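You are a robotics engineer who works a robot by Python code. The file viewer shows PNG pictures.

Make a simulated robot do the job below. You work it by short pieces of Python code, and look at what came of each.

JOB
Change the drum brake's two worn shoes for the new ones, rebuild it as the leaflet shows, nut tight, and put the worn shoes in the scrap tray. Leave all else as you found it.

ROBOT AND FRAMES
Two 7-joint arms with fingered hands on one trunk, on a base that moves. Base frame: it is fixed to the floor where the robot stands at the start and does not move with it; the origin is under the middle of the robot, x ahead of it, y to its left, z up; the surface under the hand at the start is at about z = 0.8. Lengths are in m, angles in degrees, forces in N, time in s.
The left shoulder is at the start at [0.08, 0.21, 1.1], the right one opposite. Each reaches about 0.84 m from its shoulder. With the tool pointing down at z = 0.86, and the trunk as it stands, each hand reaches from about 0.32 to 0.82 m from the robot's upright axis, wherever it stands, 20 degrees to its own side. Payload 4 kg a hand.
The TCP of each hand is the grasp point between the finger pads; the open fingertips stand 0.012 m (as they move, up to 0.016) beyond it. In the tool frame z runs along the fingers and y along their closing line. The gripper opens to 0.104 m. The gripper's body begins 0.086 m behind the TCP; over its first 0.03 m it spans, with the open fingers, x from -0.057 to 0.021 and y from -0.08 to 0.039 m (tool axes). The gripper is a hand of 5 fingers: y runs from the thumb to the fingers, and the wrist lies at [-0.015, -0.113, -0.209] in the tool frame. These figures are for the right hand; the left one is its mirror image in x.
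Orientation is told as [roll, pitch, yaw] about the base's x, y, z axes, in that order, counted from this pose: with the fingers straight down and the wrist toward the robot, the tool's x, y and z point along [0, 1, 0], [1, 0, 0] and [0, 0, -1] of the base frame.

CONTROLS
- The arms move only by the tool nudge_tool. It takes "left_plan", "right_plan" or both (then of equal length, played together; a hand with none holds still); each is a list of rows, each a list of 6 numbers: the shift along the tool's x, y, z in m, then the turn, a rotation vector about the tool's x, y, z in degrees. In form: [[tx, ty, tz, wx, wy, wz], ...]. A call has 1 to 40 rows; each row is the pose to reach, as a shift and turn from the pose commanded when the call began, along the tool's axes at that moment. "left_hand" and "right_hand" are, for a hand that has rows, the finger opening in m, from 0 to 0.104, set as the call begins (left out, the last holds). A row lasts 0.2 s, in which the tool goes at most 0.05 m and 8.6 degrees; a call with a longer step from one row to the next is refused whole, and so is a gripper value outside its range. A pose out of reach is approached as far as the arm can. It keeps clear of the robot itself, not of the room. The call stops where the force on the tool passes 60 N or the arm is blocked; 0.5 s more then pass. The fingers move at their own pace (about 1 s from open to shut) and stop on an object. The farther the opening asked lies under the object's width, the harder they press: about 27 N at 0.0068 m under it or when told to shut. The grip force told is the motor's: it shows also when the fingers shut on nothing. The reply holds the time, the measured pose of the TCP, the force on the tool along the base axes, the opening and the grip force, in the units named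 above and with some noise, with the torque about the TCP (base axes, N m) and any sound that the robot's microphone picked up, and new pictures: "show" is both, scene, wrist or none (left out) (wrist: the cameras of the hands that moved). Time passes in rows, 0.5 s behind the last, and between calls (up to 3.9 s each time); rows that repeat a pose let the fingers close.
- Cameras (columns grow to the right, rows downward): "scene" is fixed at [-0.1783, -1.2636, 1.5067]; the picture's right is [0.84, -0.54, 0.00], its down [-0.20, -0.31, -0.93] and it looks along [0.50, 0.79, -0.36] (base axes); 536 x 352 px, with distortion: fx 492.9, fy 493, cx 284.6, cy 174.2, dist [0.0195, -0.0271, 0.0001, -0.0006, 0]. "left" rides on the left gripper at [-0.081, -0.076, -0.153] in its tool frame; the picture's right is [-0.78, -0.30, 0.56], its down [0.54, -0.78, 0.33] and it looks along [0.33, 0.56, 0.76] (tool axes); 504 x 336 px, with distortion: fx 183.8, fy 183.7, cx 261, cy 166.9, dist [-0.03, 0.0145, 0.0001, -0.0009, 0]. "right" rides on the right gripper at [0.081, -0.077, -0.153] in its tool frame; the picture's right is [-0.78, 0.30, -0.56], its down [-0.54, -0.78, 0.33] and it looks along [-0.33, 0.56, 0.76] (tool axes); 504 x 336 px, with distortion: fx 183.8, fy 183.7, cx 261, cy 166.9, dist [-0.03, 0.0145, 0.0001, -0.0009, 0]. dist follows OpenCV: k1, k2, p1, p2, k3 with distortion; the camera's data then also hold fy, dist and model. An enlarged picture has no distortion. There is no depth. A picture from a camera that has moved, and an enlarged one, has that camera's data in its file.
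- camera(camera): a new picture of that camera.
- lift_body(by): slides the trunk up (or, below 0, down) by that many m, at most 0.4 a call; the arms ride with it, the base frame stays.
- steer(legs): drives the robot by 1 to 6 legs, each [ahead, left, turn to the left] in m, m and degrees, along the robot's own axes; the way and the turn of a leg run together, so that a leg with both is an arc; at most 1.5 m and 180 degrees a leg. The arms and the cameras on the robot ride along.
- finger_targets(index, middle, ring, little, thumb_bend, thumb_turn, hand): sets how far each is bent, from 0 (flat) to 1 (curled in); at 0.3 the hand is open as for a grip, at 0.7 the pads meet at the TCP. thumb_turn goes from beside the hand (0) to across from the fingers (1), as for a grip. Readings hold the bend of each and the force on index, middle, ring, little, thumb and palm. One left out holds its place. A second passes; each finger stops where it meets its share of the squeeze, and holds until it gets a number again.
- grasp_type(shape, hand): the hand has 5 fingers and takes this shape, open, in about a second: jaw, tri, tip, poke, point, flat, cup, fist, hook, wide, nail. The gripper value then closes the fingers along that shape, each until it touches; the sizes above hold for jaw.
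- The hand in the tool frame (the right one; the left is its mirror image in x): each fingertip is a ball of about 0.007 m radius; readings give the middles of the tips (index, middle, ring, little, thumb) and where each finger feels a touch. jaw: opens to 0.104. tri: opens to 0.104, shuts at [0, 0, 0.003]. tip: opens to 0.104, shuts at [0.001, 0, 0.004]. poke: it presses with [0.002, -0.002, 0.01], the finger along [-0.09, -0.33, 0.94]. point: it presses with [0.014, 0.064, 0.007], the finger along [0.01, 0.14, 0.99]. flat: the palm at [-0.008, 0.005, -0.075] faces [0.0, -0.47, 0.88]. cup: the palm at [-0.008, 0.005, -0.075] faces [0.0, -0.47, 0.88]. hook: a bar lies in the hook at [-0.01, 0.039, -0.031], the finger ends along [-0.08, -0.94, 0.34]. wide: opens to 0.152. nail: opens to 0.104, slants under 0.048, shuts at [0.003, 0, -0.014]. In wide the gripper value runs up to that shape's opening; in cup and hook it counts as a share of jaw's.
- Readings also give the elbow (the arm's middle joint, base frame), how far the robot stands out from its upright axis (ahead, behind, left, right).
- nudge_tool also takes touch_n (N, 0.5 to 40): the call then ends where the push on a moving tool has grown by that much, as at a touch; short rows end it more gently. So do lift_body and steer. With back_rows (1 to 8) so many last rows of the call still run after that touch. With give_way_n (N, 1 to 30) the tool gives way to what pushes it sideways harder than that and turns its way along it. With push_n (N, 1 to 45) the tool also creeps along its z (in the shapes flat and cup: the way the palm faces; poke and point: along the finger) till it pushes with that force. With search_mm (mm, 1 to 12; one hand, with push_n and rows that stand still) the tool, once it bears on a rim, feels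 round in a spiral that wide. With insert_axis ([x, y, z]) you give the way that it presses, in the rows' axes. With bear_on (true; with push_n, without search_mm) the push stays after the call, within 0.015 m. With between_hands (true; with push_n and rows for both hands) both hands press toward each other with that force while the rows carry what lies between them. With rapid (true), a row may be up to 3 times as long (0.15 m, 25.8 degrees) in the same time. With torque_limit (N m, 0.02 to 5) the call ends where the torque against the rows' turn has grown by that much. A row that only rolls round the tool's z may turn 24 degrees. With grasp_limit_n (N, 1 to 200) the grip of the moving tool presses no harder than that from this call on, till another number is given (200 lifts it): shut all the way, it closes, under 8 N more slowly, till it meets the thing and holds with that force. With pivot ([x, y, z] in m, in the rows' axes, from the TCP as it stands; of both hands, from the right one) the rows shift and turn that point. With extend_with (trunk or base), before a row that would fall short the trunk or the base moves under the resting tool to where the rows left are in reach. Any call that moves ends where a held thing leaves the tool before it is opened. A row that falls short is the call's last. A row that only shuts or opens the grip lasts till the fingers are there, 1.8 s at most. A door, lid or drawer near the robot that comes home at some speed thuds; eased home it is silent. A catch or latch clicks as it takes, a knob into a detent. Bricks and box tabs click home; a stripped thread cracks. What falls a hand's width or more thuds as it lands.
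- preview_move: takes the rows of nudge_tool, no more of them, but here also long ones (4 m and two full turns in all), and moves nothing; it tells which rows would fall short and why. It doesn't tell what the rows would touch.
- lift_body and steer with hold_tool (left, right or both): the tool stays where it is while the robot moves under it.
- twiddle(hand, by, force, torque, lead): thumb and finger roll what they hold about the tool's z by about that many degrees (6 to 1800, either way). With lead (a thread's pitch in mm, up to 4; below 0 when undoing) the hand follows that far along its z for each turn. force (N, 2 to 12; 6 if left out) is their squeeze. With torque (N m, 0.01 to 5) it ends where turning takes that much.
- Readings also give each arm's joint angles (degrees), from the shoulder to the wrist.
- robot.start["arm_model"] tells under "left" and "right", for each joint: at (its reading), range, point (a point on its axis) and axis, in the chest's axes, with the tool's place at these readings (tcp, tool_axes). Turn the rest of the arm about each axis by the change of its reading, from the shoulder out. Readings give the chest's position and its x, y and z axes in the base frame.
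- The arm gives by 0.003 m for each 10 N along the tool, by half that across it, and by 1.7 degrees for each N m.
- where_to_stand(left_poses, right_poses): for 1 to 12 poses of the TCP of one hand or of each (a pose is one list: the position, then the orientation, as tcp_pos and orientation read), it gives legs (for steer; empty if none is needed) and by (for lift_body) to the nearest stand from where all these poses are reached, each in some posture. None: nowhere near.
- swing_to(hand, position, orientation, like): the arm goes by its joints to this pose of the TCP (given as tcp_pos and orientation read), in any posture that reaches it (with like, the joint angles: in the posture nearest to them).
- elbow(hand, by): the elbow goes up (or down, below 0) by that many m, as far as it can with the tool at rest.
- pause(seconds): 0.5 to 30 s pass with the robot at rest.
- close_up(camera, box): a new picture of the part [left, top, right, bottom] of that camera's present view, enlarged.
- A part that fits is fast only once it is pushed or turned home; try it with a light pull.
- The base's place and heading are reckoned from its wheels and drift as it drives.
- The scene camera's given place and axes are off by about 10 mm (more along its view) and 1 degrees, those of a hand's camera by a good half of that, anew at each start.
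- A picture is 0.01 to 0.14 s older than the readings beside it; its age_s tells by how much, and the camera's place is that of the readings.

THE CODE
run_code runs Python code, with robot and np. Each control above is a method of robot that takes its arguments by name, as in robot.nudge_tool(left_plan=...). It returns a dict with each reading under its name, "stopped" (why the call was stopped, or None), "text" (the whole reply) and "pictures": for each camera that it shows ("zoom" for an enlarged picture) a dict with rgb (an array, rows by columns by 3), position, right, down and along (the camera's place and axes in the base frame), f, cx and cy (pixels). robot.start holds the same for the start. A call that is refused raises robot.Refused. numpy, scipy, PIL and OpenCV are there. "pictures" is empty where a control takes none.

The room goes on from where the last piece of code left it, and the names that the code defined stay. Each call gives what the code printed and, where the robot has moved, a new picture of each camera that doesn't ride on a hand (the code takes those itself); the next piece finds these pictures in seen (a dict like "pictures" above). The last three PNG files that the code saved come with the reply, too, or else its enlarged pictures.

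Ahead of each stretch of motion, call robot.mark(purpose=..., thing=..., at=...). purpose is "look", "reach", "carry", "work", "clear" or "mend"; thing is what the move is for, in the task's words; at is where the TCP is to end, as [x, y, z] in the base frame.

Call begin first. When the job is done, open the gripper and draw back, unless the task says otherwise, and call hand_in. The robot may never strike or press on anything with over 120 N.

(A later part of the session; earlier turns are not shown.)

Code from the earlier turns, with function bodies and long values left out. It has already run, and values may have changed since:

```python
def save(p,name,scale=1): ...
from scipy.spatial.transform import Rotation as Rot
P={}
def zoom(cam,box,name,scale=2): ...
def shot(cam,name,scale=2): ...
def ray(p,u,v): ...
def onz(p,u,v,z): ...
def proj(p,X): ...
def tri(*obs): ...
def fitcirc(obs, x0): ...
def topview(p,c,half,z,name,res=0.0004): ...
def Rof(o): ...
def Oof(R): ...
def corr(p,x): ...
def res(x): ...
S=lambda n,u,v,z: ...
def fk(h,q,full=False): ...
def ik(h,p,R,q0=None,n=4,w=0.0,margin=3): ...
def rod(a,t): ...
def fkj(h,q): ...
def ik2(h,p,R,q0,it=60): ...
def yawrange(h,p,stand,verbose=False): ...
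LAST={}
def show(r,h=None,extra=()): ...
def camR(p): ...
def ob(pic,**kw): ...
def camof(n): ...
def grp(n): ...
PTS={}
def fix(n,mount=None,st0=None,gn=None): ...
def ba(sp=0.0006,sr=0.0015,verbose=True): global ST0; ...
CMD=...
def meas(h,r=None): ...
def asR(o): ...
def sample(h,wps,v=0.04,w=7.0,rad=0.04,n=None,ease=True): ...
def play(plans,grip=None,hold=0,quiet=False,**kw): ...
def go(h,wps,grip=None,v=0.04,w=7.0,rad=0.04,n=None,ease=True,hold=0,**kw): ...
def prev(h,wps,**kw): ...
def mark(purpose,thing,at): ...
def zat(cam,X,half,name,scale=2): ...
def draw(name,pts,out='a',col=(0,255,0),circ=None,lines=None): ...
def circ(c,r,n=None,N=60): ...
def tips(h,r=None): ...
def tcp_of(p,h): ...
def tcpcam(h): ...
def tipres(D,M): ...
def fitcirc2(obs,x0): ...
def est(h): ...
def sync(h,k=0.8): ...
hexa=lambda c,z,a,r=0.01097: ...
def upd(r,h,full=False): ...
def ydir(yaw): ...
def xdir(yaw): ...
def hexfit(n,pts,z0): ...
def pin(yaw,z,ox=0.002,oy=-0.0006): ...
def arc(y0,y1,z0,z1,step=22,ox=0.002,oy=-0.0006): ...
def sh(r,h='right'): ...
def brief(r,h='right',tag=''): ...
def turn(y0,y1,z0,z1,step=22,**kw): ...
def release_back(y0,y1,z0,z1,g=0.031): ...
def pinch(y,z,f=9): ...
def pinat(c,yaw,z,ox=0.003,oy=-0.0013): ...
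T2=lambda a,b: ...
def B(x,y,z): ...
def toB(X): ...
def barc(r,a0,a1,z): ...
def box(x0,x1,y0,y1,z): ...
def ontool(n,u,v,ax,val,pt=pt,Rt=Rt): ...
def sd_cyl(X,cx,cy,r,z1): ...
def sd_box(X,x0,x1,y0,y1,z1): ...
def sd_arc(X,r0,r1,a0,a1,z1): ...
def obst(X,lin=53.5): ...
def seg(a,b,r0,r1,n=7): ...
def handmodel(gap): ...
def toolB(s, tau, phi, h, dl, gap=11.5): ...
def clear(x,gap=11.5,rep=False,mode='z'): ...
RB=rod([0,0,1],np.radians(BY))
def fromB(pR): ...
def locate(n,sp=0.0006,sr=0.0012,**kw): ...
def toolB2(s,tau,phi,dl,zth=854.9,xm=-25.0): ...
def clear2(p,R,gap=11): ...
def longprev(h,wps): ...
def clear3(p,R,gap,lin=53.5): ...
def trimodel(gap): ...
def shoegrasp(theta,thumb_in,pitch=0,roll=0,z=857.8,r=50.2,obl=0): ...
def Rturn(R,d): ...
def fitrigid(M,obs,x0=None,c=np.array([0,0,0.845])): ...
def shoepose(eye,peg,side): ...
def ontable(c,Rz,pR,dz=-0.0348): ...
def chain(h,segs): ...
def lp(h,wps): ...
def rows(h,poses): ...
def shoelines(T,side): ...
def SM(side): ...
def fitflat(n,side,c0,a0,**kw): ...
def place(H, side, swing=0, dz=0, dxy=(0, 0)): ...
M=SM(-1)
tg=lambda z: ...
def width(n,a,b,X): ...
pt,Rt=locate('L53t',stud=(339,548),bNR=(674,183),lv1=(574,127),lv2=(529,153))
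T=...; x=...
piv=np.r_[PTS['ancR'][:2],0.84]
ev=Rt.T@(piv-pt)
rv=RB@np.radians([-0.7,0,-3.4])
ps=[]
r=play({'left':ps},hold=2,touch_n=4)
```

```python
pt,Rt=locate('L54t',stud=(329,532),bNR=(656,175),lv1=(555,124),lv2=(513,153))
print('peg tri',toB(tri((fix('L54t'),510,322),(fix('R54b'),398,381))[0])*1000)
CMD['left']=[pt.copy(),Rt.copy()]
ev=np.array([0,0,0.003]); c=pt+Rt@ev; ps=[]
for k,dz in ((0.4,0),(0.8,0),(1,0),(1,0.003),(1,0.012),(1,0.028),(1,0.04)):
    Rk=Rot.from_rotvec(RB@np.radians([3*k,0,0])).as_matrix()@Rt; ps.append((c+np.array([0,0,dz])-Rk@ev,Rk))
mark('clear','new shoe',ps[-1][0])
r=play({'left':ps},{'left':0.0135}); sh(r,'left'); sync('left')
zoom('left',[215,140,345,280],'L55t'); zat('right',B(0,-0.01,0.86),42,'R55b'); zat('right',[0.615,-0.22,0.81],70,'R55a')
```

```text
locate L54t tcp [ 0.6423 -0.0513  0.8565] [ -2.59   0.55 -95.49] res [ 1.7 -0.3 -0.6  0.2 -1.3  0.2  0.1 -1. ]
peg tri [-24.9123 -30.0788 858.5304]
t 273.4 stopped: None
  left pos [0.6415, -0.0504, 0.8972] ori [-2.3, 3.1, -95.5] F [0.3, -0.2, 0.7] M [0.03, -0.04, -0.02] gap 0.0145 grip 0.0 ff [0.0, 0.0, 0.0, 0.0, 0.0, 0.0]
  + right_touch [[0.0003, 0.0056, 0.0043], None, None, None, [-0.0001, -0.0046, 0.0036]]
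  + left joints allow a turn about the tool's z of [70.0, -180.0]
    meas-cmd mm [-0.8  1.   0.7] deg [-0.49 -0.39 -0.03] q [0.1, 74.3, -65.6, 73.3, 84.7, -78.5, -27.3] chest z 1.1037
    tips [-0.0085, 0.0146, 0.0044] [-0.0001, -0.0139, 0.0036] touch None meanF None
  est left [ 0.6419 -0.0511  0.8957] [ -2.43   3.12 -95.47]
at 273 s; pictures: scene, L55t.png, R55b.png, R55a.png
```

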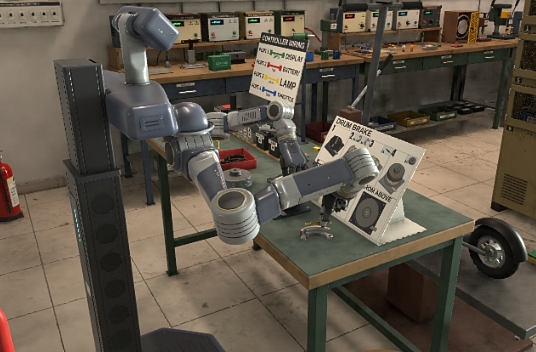

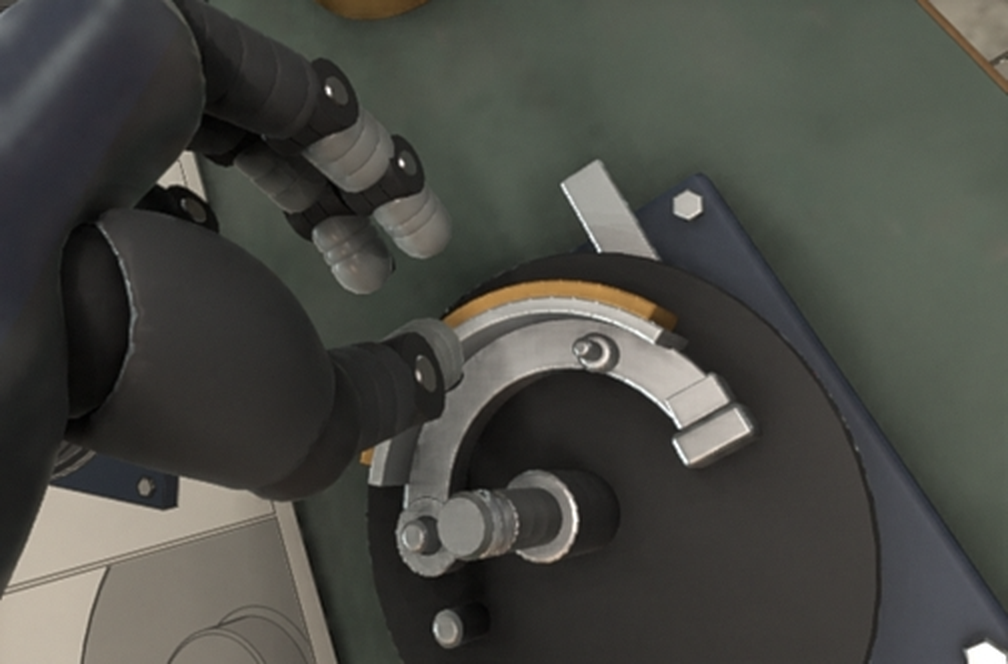

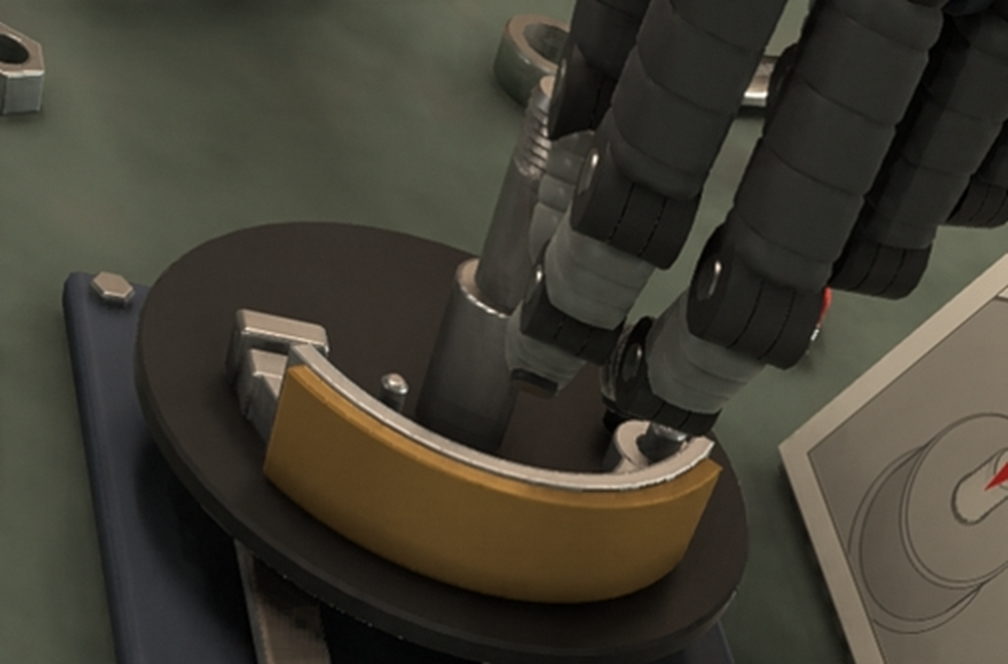

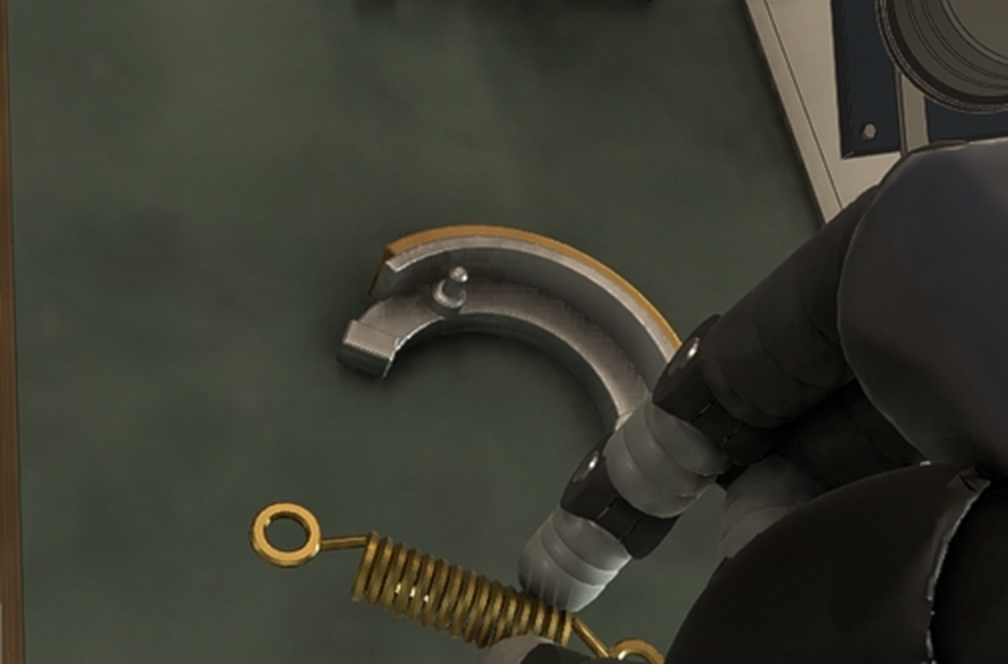

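```python
locate('L55t',stud=(461,527),ancL=(445,629),ancR=(414,538),bNR=(688,205),lv1=(599,159),lv2=(560,185)); locate('R55b',bNL=(113,286),leaf=(780,446))
pg=tri((fix('L55t'),582,348),(fix('R55b'),394,381)); print('peg',toB(pg[0])*1000,pg[1])
Ap=tri((fix('R55a'),458,273),(fix('R0a'),424,374)); Ae=onz(fix('R0a'),646,291,0.8095); print(Ap,Ae)
SAc,SAR,a=shoepose(Ae,Ap[0],1); print(SAc,a)
c,Rz=fitflat('R55a',1,SAc,a,peg=(458,273),t_if=(397,338),t_in=(387,359),t_on=(343,342),t_of=(353,320))
draw('R55a',[],'a',lines=shoelines(lambda X:SAc+SAR@X+[0,0,-0.035],1))
GA=shoegrasp(88,False,2,0,856.8,50.0,10); GAp,GAR=ontable(SAc,SAR,GA); print(GAp,Oof(GAR))
wp=[(CMD['left'][0]+[-0.003,-0.02,0.015],None),(GAp+[0.003,0.02,0.085],GAR),(GAp+[0,0,0.025],GAR)]
prev('left',wp,v=0.03,rad=0.02); print(lp('left',[(GAp+[0,0,0.08],GAR),(GAp,GAR)]))
```

```text
locate L55t tcp [ 0.6421 -0.0509  0.896 ] [ -2.49   3.12 -95.43] res [-0.3  0.3  1.4  2.2 -0.8  0.3  0.1 -0.6 -1.8 -0.5  1.  -2.3]
locate R55b tcp [ 0.557  -0.3363  0.9178] [15.14 -1.59 56.33] res [ 0.3 -2.4 -0.6  1.9]
peg [-25.5567 -28.6245 858.7144] [0.0002, 0.0002]
(array([ 0.6004, -0.2076,  0.8227]), [0.0004, 0.0004]) [ 0.6482 -0.254   0.8095]
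[ 0.6086 -0.245   0.    ] -28.471444395038805
fitflat [ 0.6078 -0.2456 -0.0352] -28.556104535784304 [ 0.5 -0.3 -0.2 -0.   0.4  0.7 -0.5  0.2 -0.9 -0.1 -0.2]
[ 0.634  -0.2018  0.822 ] [   0.       -2.     -110.4714]
9 rows: every row is in reach
left fingertips at the last pose, as now bent (base frame): [[0.62, -0.211, 0.845], [0.637, -0.217, 0.846], [0.66, -0.201, 0.904], [0.671, -0.204, 0.91], [0.639, -0.188, 0.845]]
every row is in reach
at 273 s; pictures: scene, a.png
```

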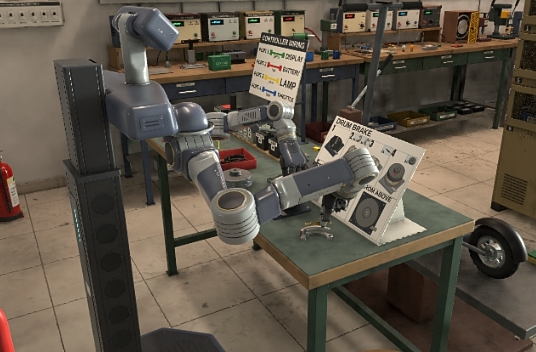

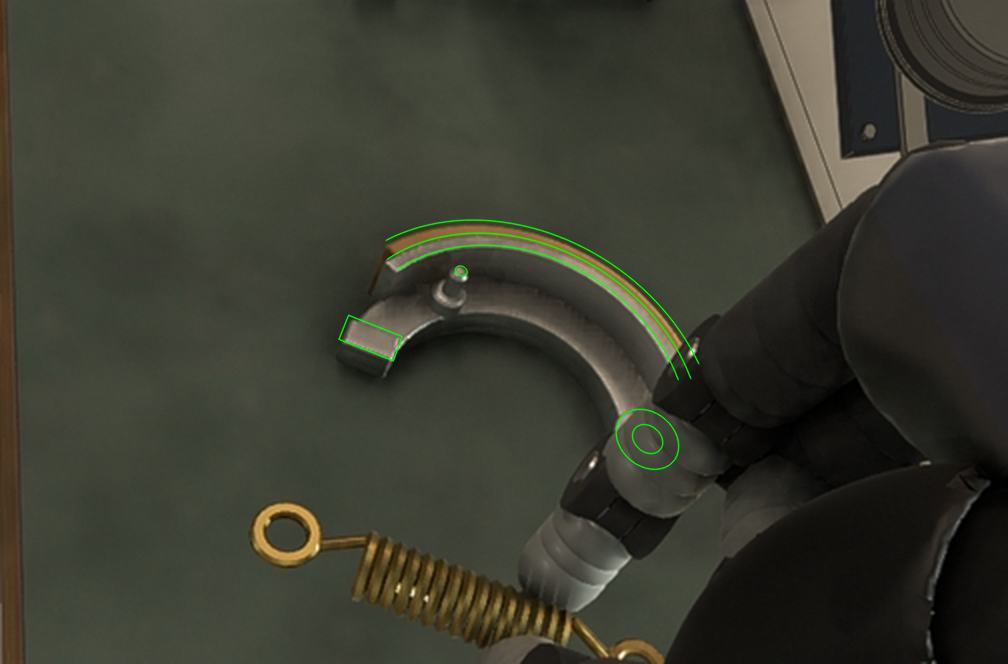

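```python
SAc=np.r_[c[:2],0]; SAR=Rz; GAp,GAR=ontable(SAc,SAR,GA)
wp=[(CMD['left'][0]+[-0.003,-0.02,0.015],None),(GAp+[0.003,0.02,0.085],GAR),(GAp+[0,0,0.025],GAR)]
mark('reach','new shoe',GAp)
r=go('left',wp,grip=0.019,v=0.03,rad=0.02); sync('left')
zoom('left',[215,140,345,280],'L56t'); zat('right',[0.615,-0.22,0.83],70,'R56a')
draw('L56t',[],'a',lines=shoelines(lambda X:SAc+SAR@X+[0,0,-0.035],1))
```

```text
t 275.8 stopped: None
  left pos [0.6324, -0.2027, 0.8484] ori [-0.3, -1.8, -110.8] F [0.2, -0.1, 0.1] M [0.02, -0.03, 0.0] gap 0.0197 grip 0.1 ff [0.0, 0.0, 0.1, 0.0, 0.1, 0.1]
  + right_touch [[0.0008, 0.0059, 0.0044], None, None, None, [0.0004, -0.0048, 0.0034]]
  + left joints allow a turn about the tool's z of [10.0, -140.0]
    meas-cmd mm [-0.8 -0.3  1.4] deg [ 0.29  0.21 -0.25] q [-29.4, 76.5, -62.0, 33.9, 91.1, -70.1, -56.5] chest z 1.1061
  est left [ 0.6339 -0.203   0.8462] [  -0.29   -1.76 -110.71]
at 276 s; pictures: scene, L56t.png, R56a.png, a.png
```

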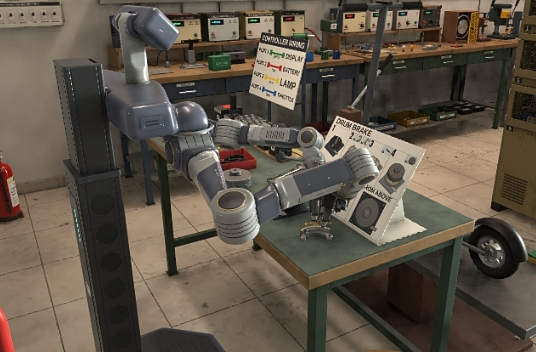

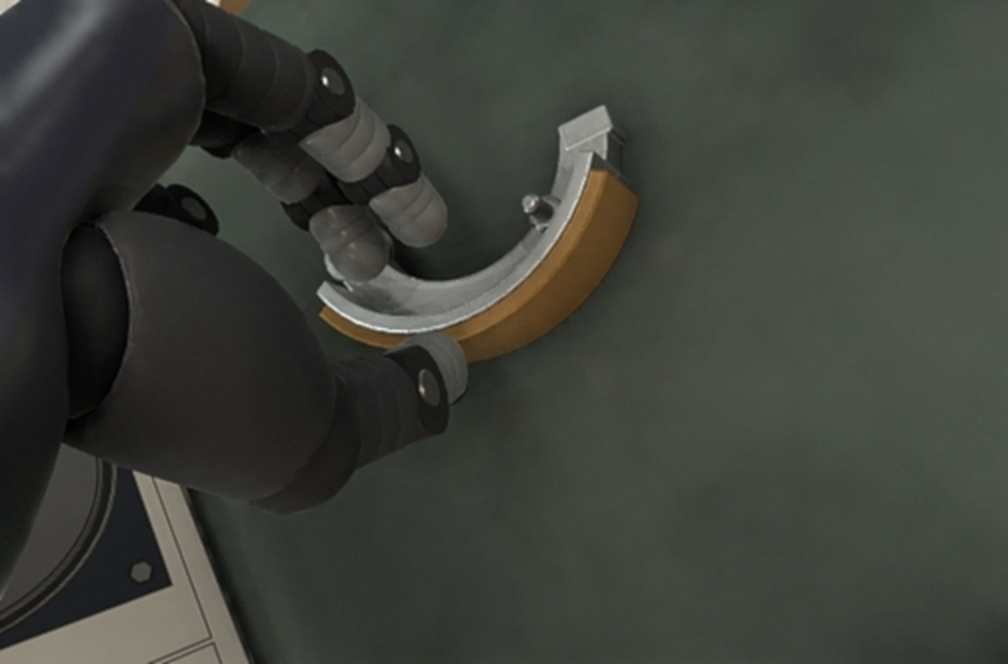

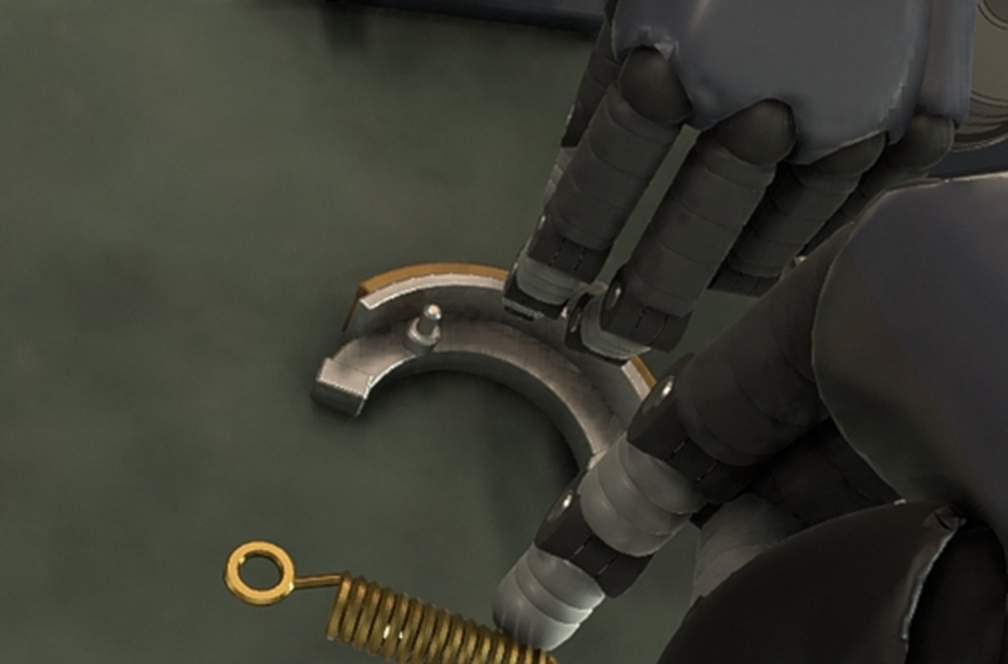

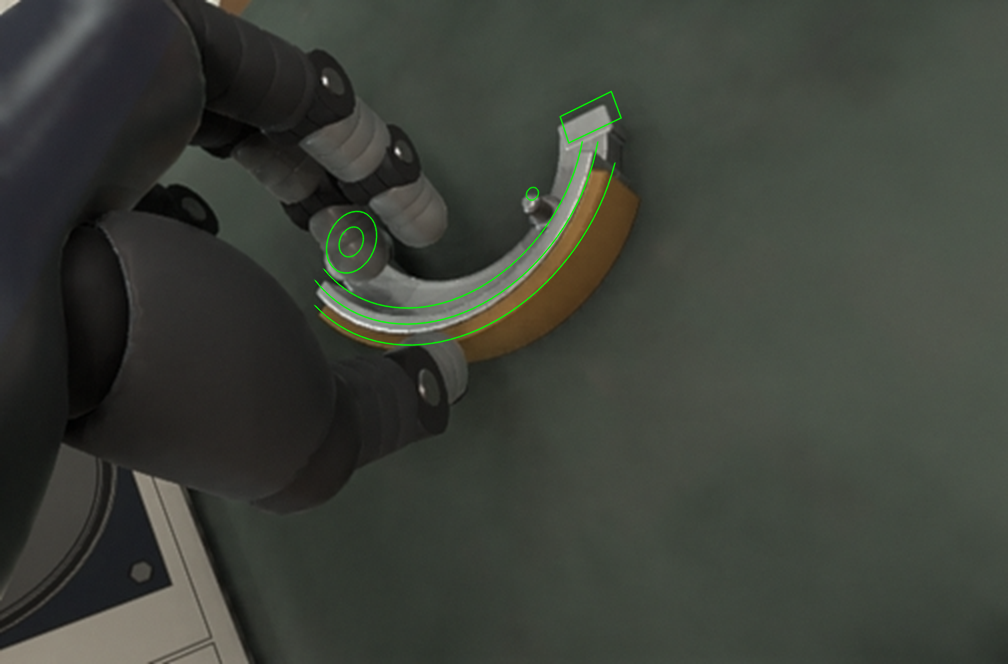

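```python
def SM(side):
    m={'eye':(39.1,11,844.3),'peg':(-25,29,858.8),'t_if':(-33.7,12.3,844.3),'t_in':(-33.7,4.5,844.3),'t_on':(-46.5,4.5,844.3),'t_of':(-46.5,12.3,844.3),'rim_i':(-40.6,21.7,858.3),'rim_o':(-44.1,23.6,858.3),'re_o':(42.9,25.7,858.3),'re_i':(39.4,23.7,858.3)}
    return {k:np.array([v[0],side*v[1],v[2]])/1000 for k,v in m.items()}
c,Rz=fitflat('L56t',1,SAc,-28.5,peg=(529,202),t_in=(559,129),t_on=(604,106),t_of=(612,127),t_if=(566,150),rim_o=(594,153),re_o=(317,293))
CMD['left']=list(tcp_of(P['L56t'],'left'))
GAp,GAR=ontable(np.r_[c[:2],0],Rz,GA,c[2]); print(GAp,Oof(GAR))
r=go('left',[(GAp+[0,0,0.012],GAR),(GAp,GAR)],v=0.004,rad=0.003,touch_n=3); sh(r,'left')
zoom('left',[215,140,345,280],'L57t')
```

```text
fitflat [ 0.6104 -0.2446 -0.0355] -27.96264531093815 [ 0.3  1.1  0.  -1.6 -0.6 -1.1 -0.1  0.5  0.5 -0.1  0.1 -0.7 -1.3 -0.2 -0.7]
[ 0.6354 -0.2012  0.8213] [   0.       -2.     -109.9626]
t 277.9 stopped: None
  left pos [0.6347, -0.2008, 0.8243] ori [0.0, -1.9, -109.8] F [0.4, -0.2, -0.6] M [-0.03, -0.01, 0.04] gap 0.0197 grip 0.1 ff [0.1, 0.0, 0.0, 0.0, 0.0, 0.0]
  + right_touch [[0.0005, 0.0057, 0.0051], None, None, None, [-0.0004, -0.005, 0.0034]]
  + left joints allow a turn about the tool's z of [10.0, -140.0]
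    meas-cmd mm [-0.7  0.4  3. ] deg [ 0.09 -0.03  0.16] q [-29.1, 73.8, -62.1, 34.3, 89.8, -67.5, -56.9] chest z 1.1061
    tips [-0.0098, 0.0165, 0.0042] [-0.0003, -0.0167, 0.0031] touch None meanF None
at 278 s; pictures: scene, L57t.png
```

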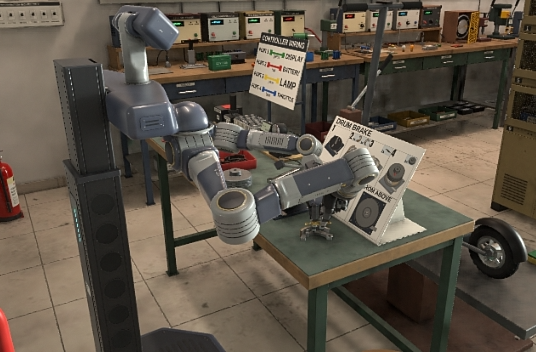

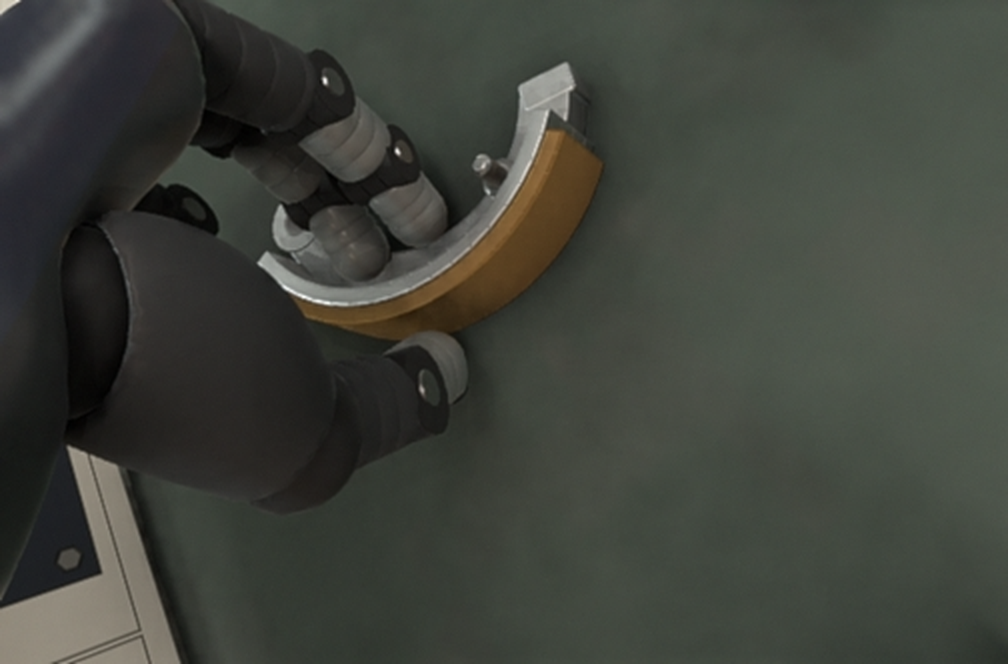

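```python
c,Rz=fitflat('L57t',1,c,-28,peg=(481,162),t_in=(519,87),t_on=(567,62),t_of=(576,85),t_if=(526,111),rim_o=(550,111),re_o=(257,263))
pt,Rt=tcp_of(P['L57t'],'left'); hs=Rz.T@(pt-c); print(pt,'hand in shoe frame',hs*1000)
dz=float(np.clip(0.8562-hs[2],-0.003,0)); print(dz)
tg=CMD['left'][0]+[0,0,dz]
r=play({'left':[(tg,CMD['left'][1])]},{'left':0.0},hold=6,grasp_limit_n=20); sh(r,'left'); print(r['left_fingertips'])
zoom('left',[215,140,345,280],'L58t'); zat('right',[0.615,-0.22,0.83],70,'R58a')
```

```text
fitflat [ 0.6085 -0.2461 -0.0351] -28.002817749827745 [ 0.1  1.8  0.2 -1.4 -0.7 -0.9 -0.8  0.3  0.4 -0.6  0.3 -1.4  0.5 -0.7 -0.1]
[ 0.6338 -0.2019  0.8238] hand in shoe frame [  1.5623  50.9579 858.8564]
-0.0026564341515485923
t 279.6 stopped: None
  left pos [0.634, -0.2005, 0.8215] ori [0.2, -2.0, -109.8] F [-0.2, -0.4, 0.0] M [-0.05, -0.02, 0.02] gap 0.0049 grip 20.1 ff [10.7, 7.9, 0.0, 0.0, 17.3, 0.0]
  + left_mean force [-0.16, 0.22, 0.37]
  + left_touch [[-0.0078, 0.002, 0.0042], [0.0117, 0.0059, 0.0024], None, None, [-0.0008, -0.0058, 0.0025]]
  + right_mean force [-0.04, -0.03, 0.0]
  + right_touch [[-0.0005, 0.0064, 0.0048], None, None, None, [0.0001, -0.0051, 0.0043]]
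  + left joints allow a turn about the tool's z of [10.0, -140.0]
    meas-cmd mm [-1.4  0.7  2.8] deg [-0.07 -0.19  0.17] q [-29.1, 73.6, -62.0, 34.1, 89.7, -67.3, -57.3] chest z 1.1061
    tips [-0.0079, 0.007, 0.0041] [0.0006, -0.0099, 0.0019] touch [[-0.0078, 0.002, 0.0042], [0.0117, 0.0059, 0.0024], None, None, [-0.0008, -0.0058, 0.0025]] meanF [-0.16, 0.22, 0.37]
[[-0.0079, 0.007, 0.0041], [0.01, 0.0105, 0.003], [0.0241, -0.0066, -0.0625], [0.0354, -0.0078, -0.0685], [0.0006, -0.0099, 0.0019]]
at 280 s; pictures: scene, L58t.png, R58a.png
```

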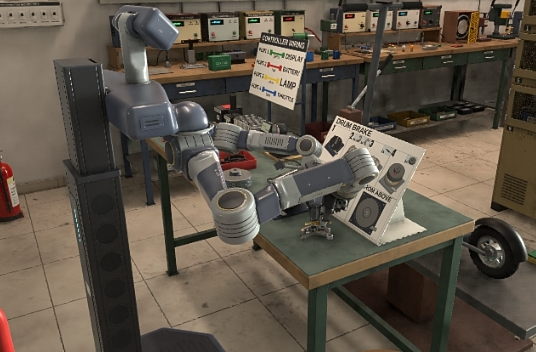

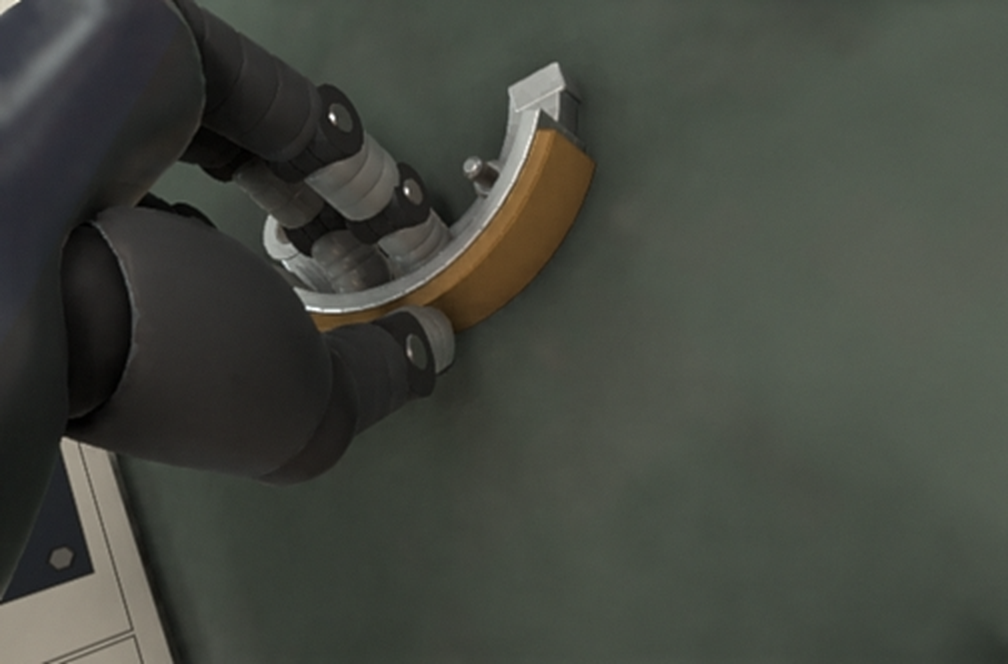

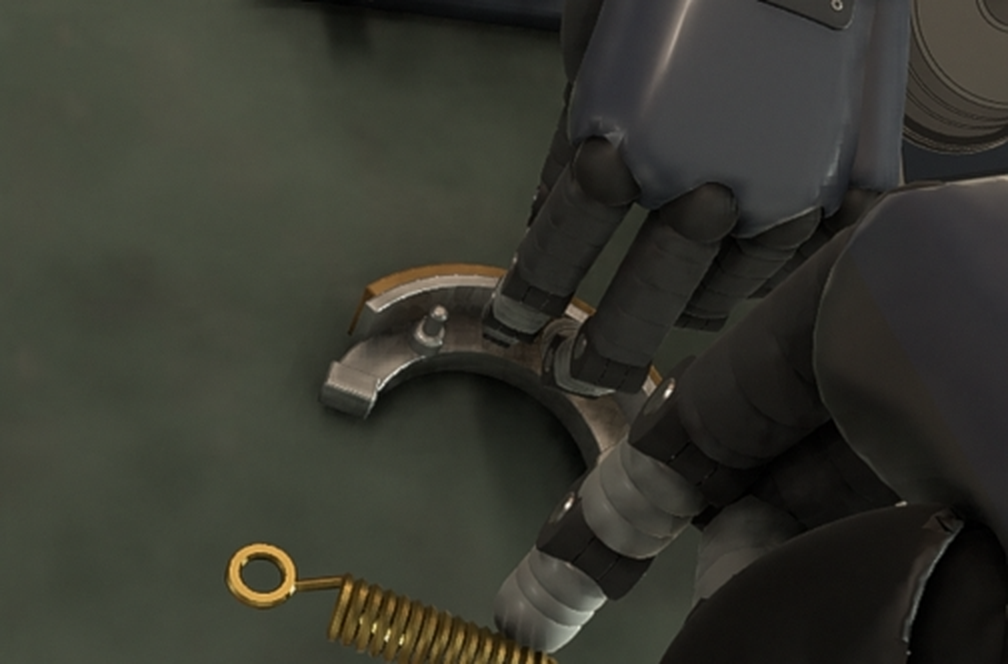

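```python
import inspect
zoom('left',[215,140,345,280],'L60t')
zat('right',B(0,-0.01,0.86),42,'R60a')
shot('scene','S60')
print({k:v for k,v in LAST.items() if k.startswith('left')})
```

```text
{'left_tcp_pos': [0.634, -0.2005, 0.8215], 'left_orientation': [0.2, -2.0, -109.8], 'left_force': [-0.2, -0.4, 0.0], 'left_moment': [-0.05, -0.02, 0.02], 'left_finger_gap': 0.0049, 'left_grasp_force': 20.1, 'left_shape': 'tri', 'left_bend': [0.7, 0.68, 1.0, 1.0, 0.67, 1.0], 'left_finger forces': [10.7, 7.9, 0.0, 0.0, 17.3, 0.0], 'left_fingertips': [[-0.0079, 0.007, 0.0041], [0.01, 0.0105, 0.003], [0.0241, -0.0066, -0.0625], [0.0354, -0.0078, -0.0685], [0.0006, -0.0099, 0.0019]], 'left_joint angles': [-29.1, 73.6, -62.0, 34.1, 89.7, -67.3, -57.3], 'left_elbow': [0.5449, 0.1767, 1.0108], 'left_mean force': [-0.16, 0.22, 0.37], "left joints allow a turn about the tool's z of": [10.0, -140.0], 'left_touch': [[-0.0078, 0.002, 0.0042], [0.0117, 0.0059, 0.0024], None, None, [-0.0008, -0.0058, 0.0025]]}
at 280 s; pictures: L60t.png, R60a.png, S60.png
```

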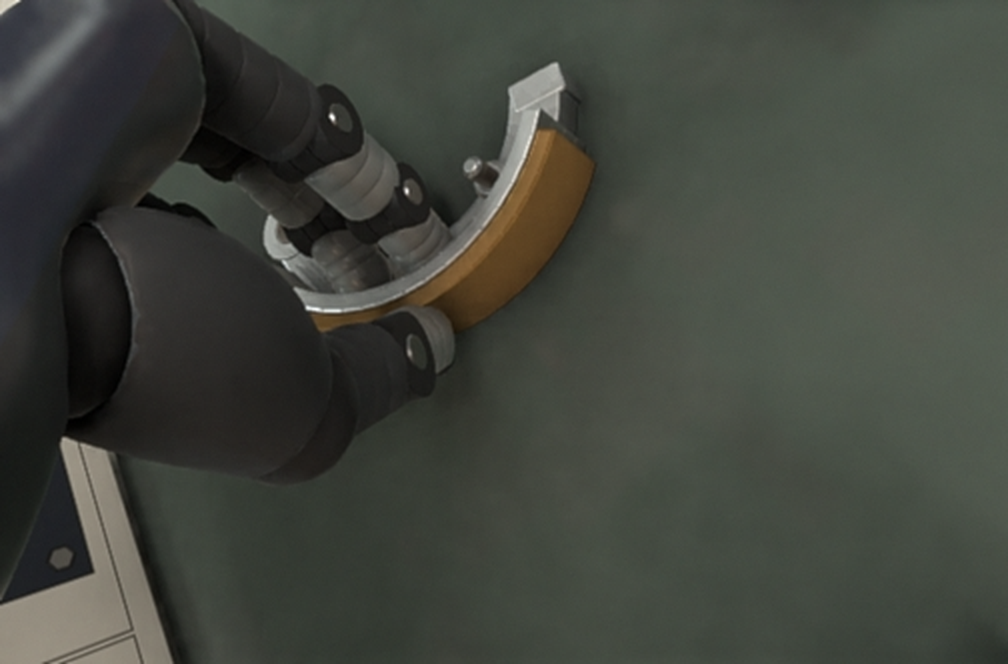

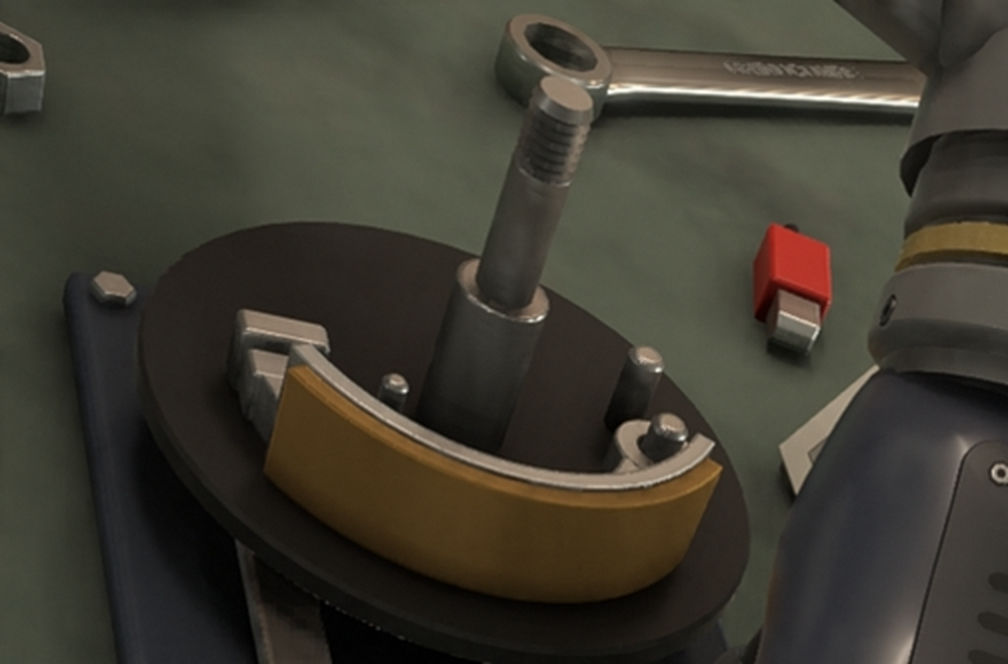

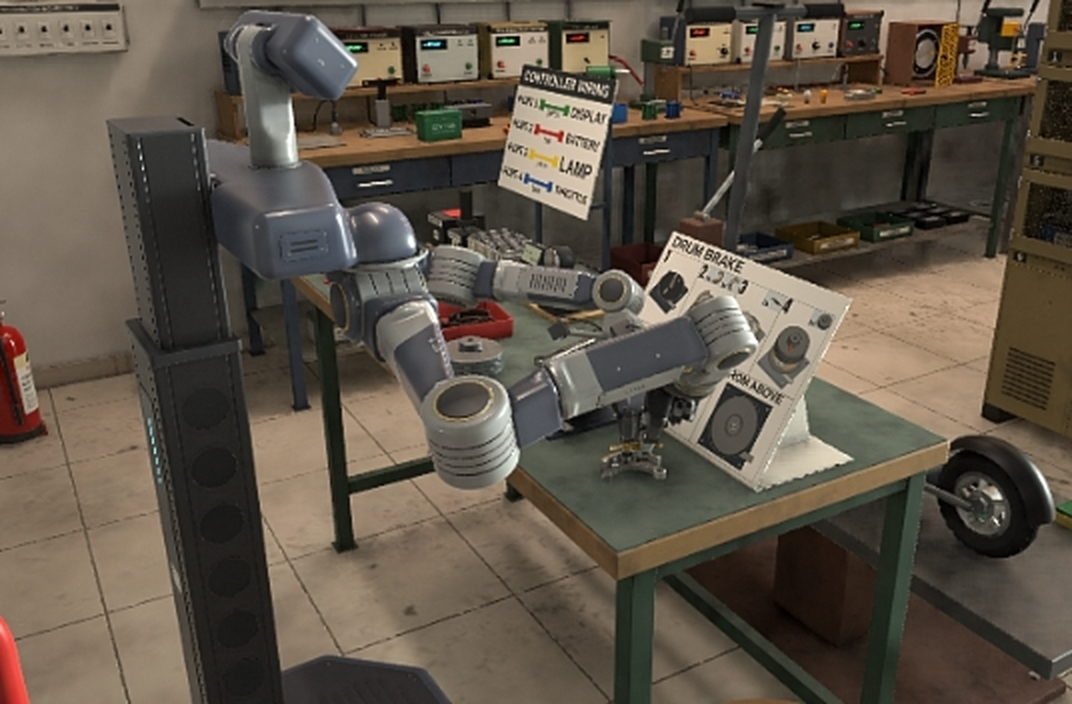

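```python
FA=dict(peg=(472,164),t_in=(509,88),t_on=(556,62),t_of=(566,86),t_if=(517,112),rim_o=(541,110))
c,Rz=fitflat('L60t',1,(0.6085,-0.2461),-28,**FA)
pt,Rt=tcp_of(P['L60t'],'left'); print(pt,Oof(Rt))
T=lambda X:Rz@X+c
draw('L60t',[T(v) for v in SM(1).values()],'a',lines=shoelines(T,1))
HA=(Rz.T@(pt-c),Rz.T@Rt); print(HA[0],Oof(HA[1]))
for sw in (0,2):
    p,R=place(HA,1,sw); print(p,Oof(R)); print(clear3(toB(p)*1000,RB.T@R,5))
```

```text
fitflat [ 0.6114 -0.2449 -0.0354] -27.263564590871322 [-0.4  1.5  0.5 -1.5  0.  -1.  -0.4 -0.   0.4 -0.7  0.2 -0.9 -0.6]
[ 0.6349 -0.2014  0.8203] [   0.0441   -1.8923 -109.7629]
[0.001  0.0494 0.8557] [  0.0441  -1.8923 -82.4993]
[0.652  0.0466 0.8557] [  0.0441  -1.8923 -85.3772]
({'index-rim': -0.8, 'index-lin': 3.2, 'index-web': -0.1, 'middle-stud': 4.2, 'middle-rim': -3.9, 'middle-lin': 0.1, 'middle-web': -0.1, 'thumb-rim': 1.8, 'thumb-lin': -1.7}, array([ -0.5,  61.3, 852.1]), array([  2.5,  38.5, 851.8]))
[0.6534 0.0479 0.8557] [  0.0441  -1.8923 -87.3772]
({'index-rim': -2.2, 'index-lin': 1.8, 'index-web': -0.1, 'middle-stud': 4.8, 'middle-rim': -5.1, 'middle-lin': -1.1, 'middle-web': -0.1, 'thumb-rim': 3.2, 'thumb-lin': -0.3}, array([  1.2,  62.7, 852.1]), array([  3.5,  39.8, 851.8]))
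at 280 s; pictures: a.png
```

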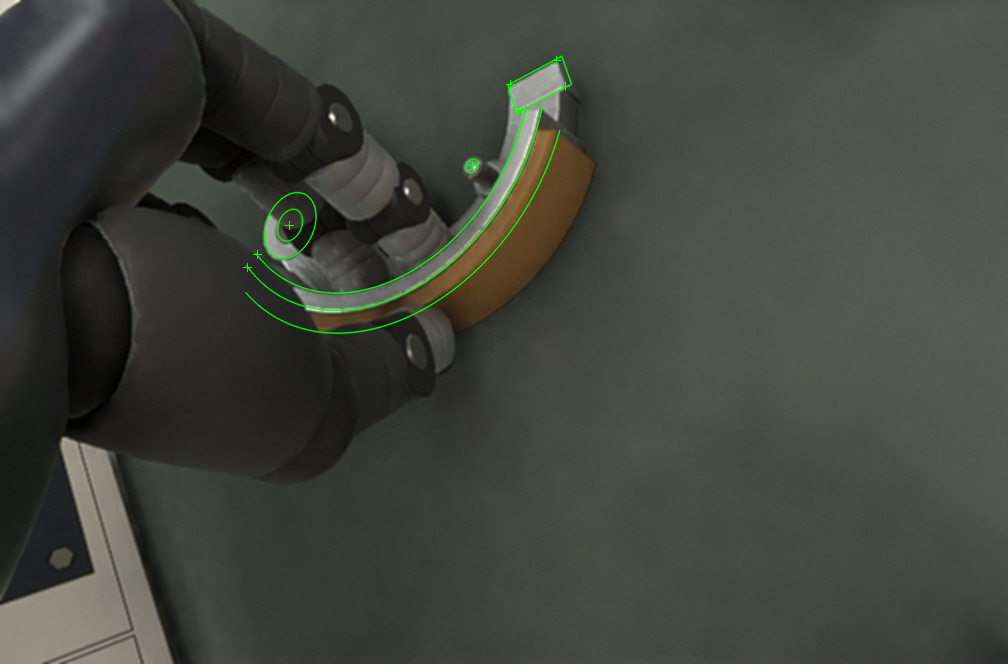

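```python
CMD['left']=[pt.copy(),Rt.copy()]
pA,RA=place(HA,1,1.5)
wps=[(pt+[0,0,0.05],None),((0.638,-0.15,0.95),Rturn(Rt,5)),((pA[0],pA[1]+0.004,0.955),RA),(pA+[0,0.002,0.05],RA),(pA+[0,0,0.027],RA)]
r=prev('left',wps,v=0.03,rad=0.025)
ps=sample('left',wps,v=0.03,rad=0.025)
for p,R in ps: print(p.round(4),Oof(R).round(1))
```

```text
16 rows: every row is in reach
left fingertips at the last pose, as now bent (base frame): [[0.645, 0.042, 0.879], [0.663, 0.04, 0.88], [0.676, 0.06, 0.945], [0.688, 0.062, 0.95], [0.653, 0.06, 0.88]]
[ 0.6349 -0.2014  0.8289] [   0.    -1.9 -109.8]
[ 0.6349 -0.2013  0.8491] [   0.    -1.9 -109.8]
[ 0.6353 -0.1951  0.8771] [   0.    -1.9 -109.2]
[ 0.6361 -0.1808  0.9021] [   0.    -1.9 -107.8]
[ 0.6371 -0.1652  0.9264] [   0.    -1.9 -106.2]
[ 0.6384 -0.1447  0.946 ] [   0.    -1.9 -104.3]
[ 0.6405 -0.1166  0.9508] [   0.    -1.9 -101.8]
[ 0.6426 -0.0879  0.9515] [  0.   -1.9 -99.2]
[ 0.6448 -0.0591  0.9523] [  0.   -1.9 -96.7]
[ 0.6469 -0.0303  0.953 ] [  0.   -1.9 -94.1]
[ 0.6491 -0.0016  0.9537] [  0.   -1.9 -91.6]
[0.6512 0.0272 0.9544] [  0.   -1.9 -89. ]
[0.6529 0.0495 0.9402] [  0.   -1.9 -87. ]
[0.653  0.0496 0.9114] [  0.   -1.9 -86.9]
[0.653  0.0483 0.8913] [  0.   -1.9 -86.9]
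[0.653  0.0476 0.8827] [  0.   -1.9 -86.9]
at 280 s; pictures: scene
```

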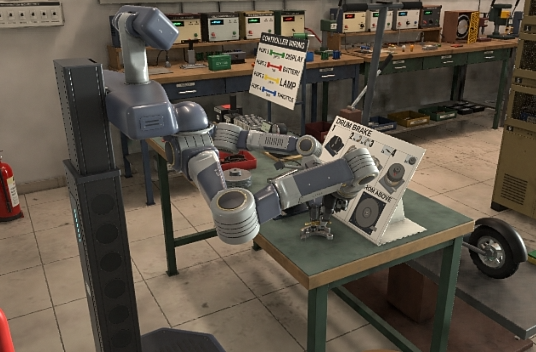

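```python
mark('carry','new brake shoe (left)',pA)
r=go('left',wps,v=0.03,rad=0.025); sh(r,'left')
zoom('left',[215,140,345,280],'L61t')
zat('right',B(0,0.0,0.865),42,'R61a')
```

```text
t 283.2 stopped: None
  left pos [0.6528, 0.0504, 0.8833] ori [0.0, -2.0, -87.0] F [0.6, 0.0, -1.6] M [0.01, 0.0, 0.03] gap 0.0051 grip 20.0 ff [9.3, 7.4, 0.0, 0.0, 17.1, 0.0]
  + left_touch [[-0.0073, 0.0028, 0.005], [0.0111, 0.0061, 0.0031], None, None, [0.0004, -0.0053, 0.0029]]
  + right_touch [[0.0002, 0.0062, 0.0042], None, None, None, [-0.0001, -0.0048, 0.0043]]
  + left joints allow a turn about the tool's z of [140.0, -190.0]
    meas-cmd mm [-0.2  2.8  0.6] deg [-0.11  0.04 -0.12] q [22.3, 65.1, -66.8, 91.3, 81.3, -76.5, -26.9] chest z 1.1049
    tips [-0.0065, 0.0083, 0.0042] [-0.0002, -0.009, 0.0022] touch [[-0.0073, 0.0028, 0.005], [0.0111, 0.0061, 0.0031], None, None, [0.0004, -0.0053, 0.0029]] meanF None
at 283 s; pictures: scene, L61t.png, R61a.png
```

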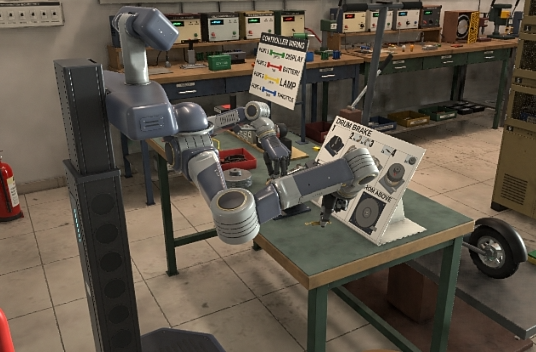

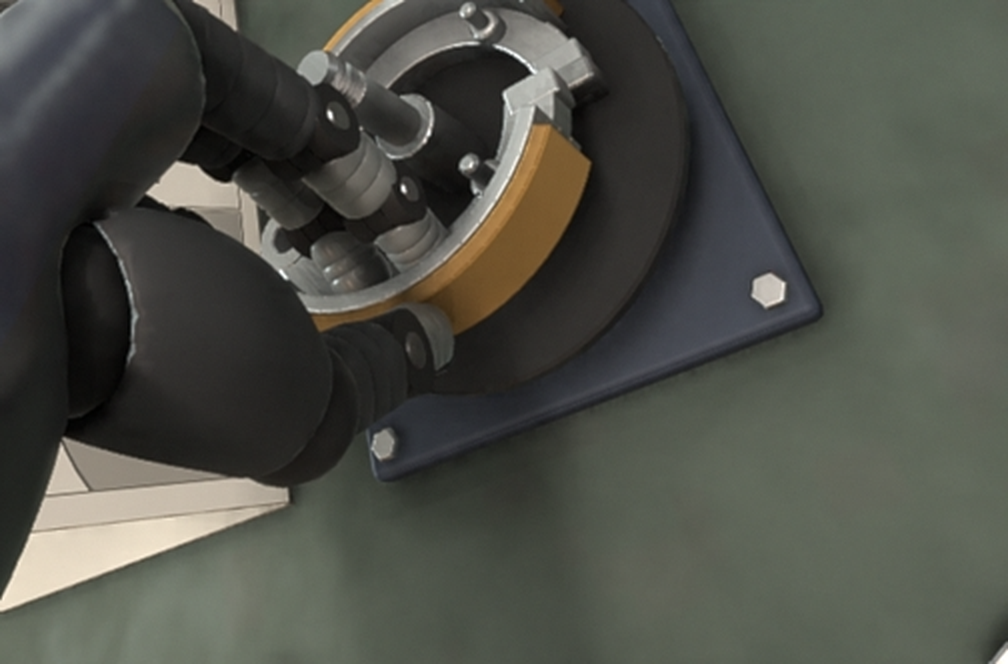

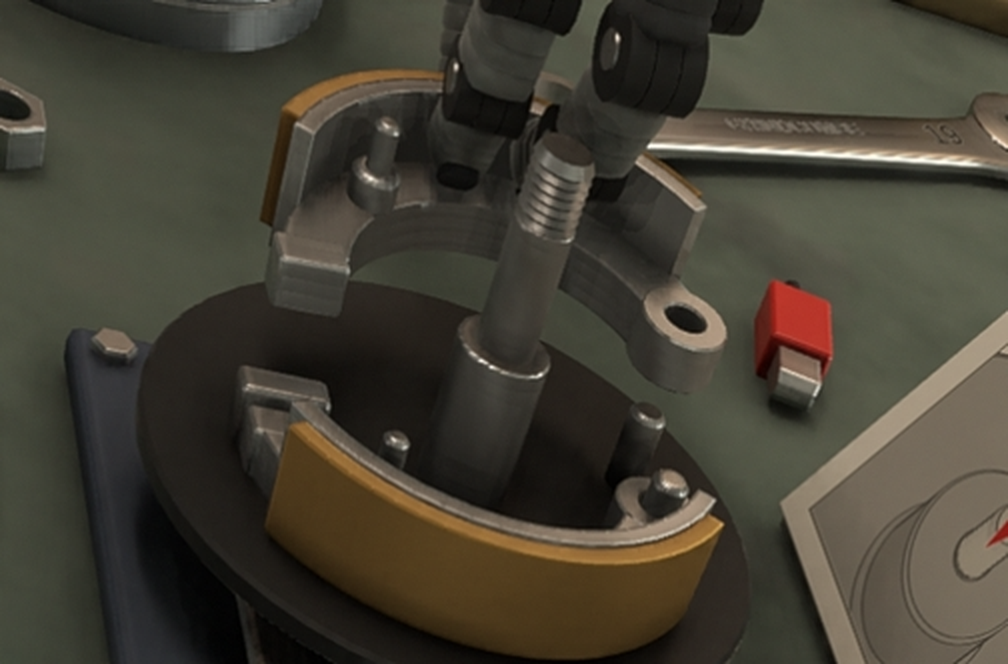

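```python
zat('right',B(0.039,0.011,0.858),16,'R61b')
zoom('left',[260,140,302,168],'L61b') if False else None
pL,RL=locate('L61t',stud=(314,67),bNL=(768,290),bFL=(381,444),pegR=(469,11))
pR_,RR_=locate('R61a',stud=(565,150),bNL=(115,342),ancL=(647,412),ancR=(672,481),pegR=(397,438),leaf=(781,503))
obsA=[('L61t','peg',469,162),('L61t','t_in',503,91),('L61t','t_on',551,66),('L61t','t_of',561,91),('L61t','t_if',511,115),('L61t','rim_o',535,107),
      ('R61a','eye',685,319),('R61a','peg',388,123),('R61a','t_in',348,270),('R61a','t_on',281,258),('R61a','re_o',705,206),('R61a','rim_i',307,126)]
xA,TA=fitrigid(SM(1),obsA,np.r_[0,0,0.027,0,0,0])
Tf=lambda X:TA(xA,X)
draw('R61a',[Tf(v) for v in SM(1).values()],'a',lines=shoelines(Tf,1)+[circ(PTS['ancL'],0.003)])
draw('L61t',[Tf(v) for v in SM(1).values()],'b',lines=shoelines(Tf,1))
print(toB(Tf(SM(1)['eye']))*1000,toB(PTS['ancL'])*1000)
```

```text
locate L61t tcp [0.6528 0.0502 0.8817] [  0.01  -1.93 -86.93] res [-0.5  2.4  0.8 -0.3  3.2 -0.1 -3.5 -2.3]
locate R61a tcp [ 0.5575 -0.3363  0.9184] [15.11 -1.59 56.36] res [ 1.1 -1.7 -1.6 -0.9  0.9 -0.4 -1.  -1.4  1.9  1.6 -1.6  2.5]
shift mm [ 2.51  4.42 23.37] rot deg [ 3.19 -1.15  1.66] sd [0.14 0.26 0.25] [0.63 0.24 0.32] res [-0.1  2.4  2.   0.1 -1.5 -0.6 -2.  -1.5  2.3  0.3  1.7 -1.5 -2.  -2.6 -1.9 -1.7 -2.1 -0.6 -0.8 -1.6  3.5  1.5  5.3  4.6]
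[ 41.2771  16.5485 869.0966] [ 39.165   11.111  851.0985]
at 283 s; pictures: R61b.png, a.png, b.png
```

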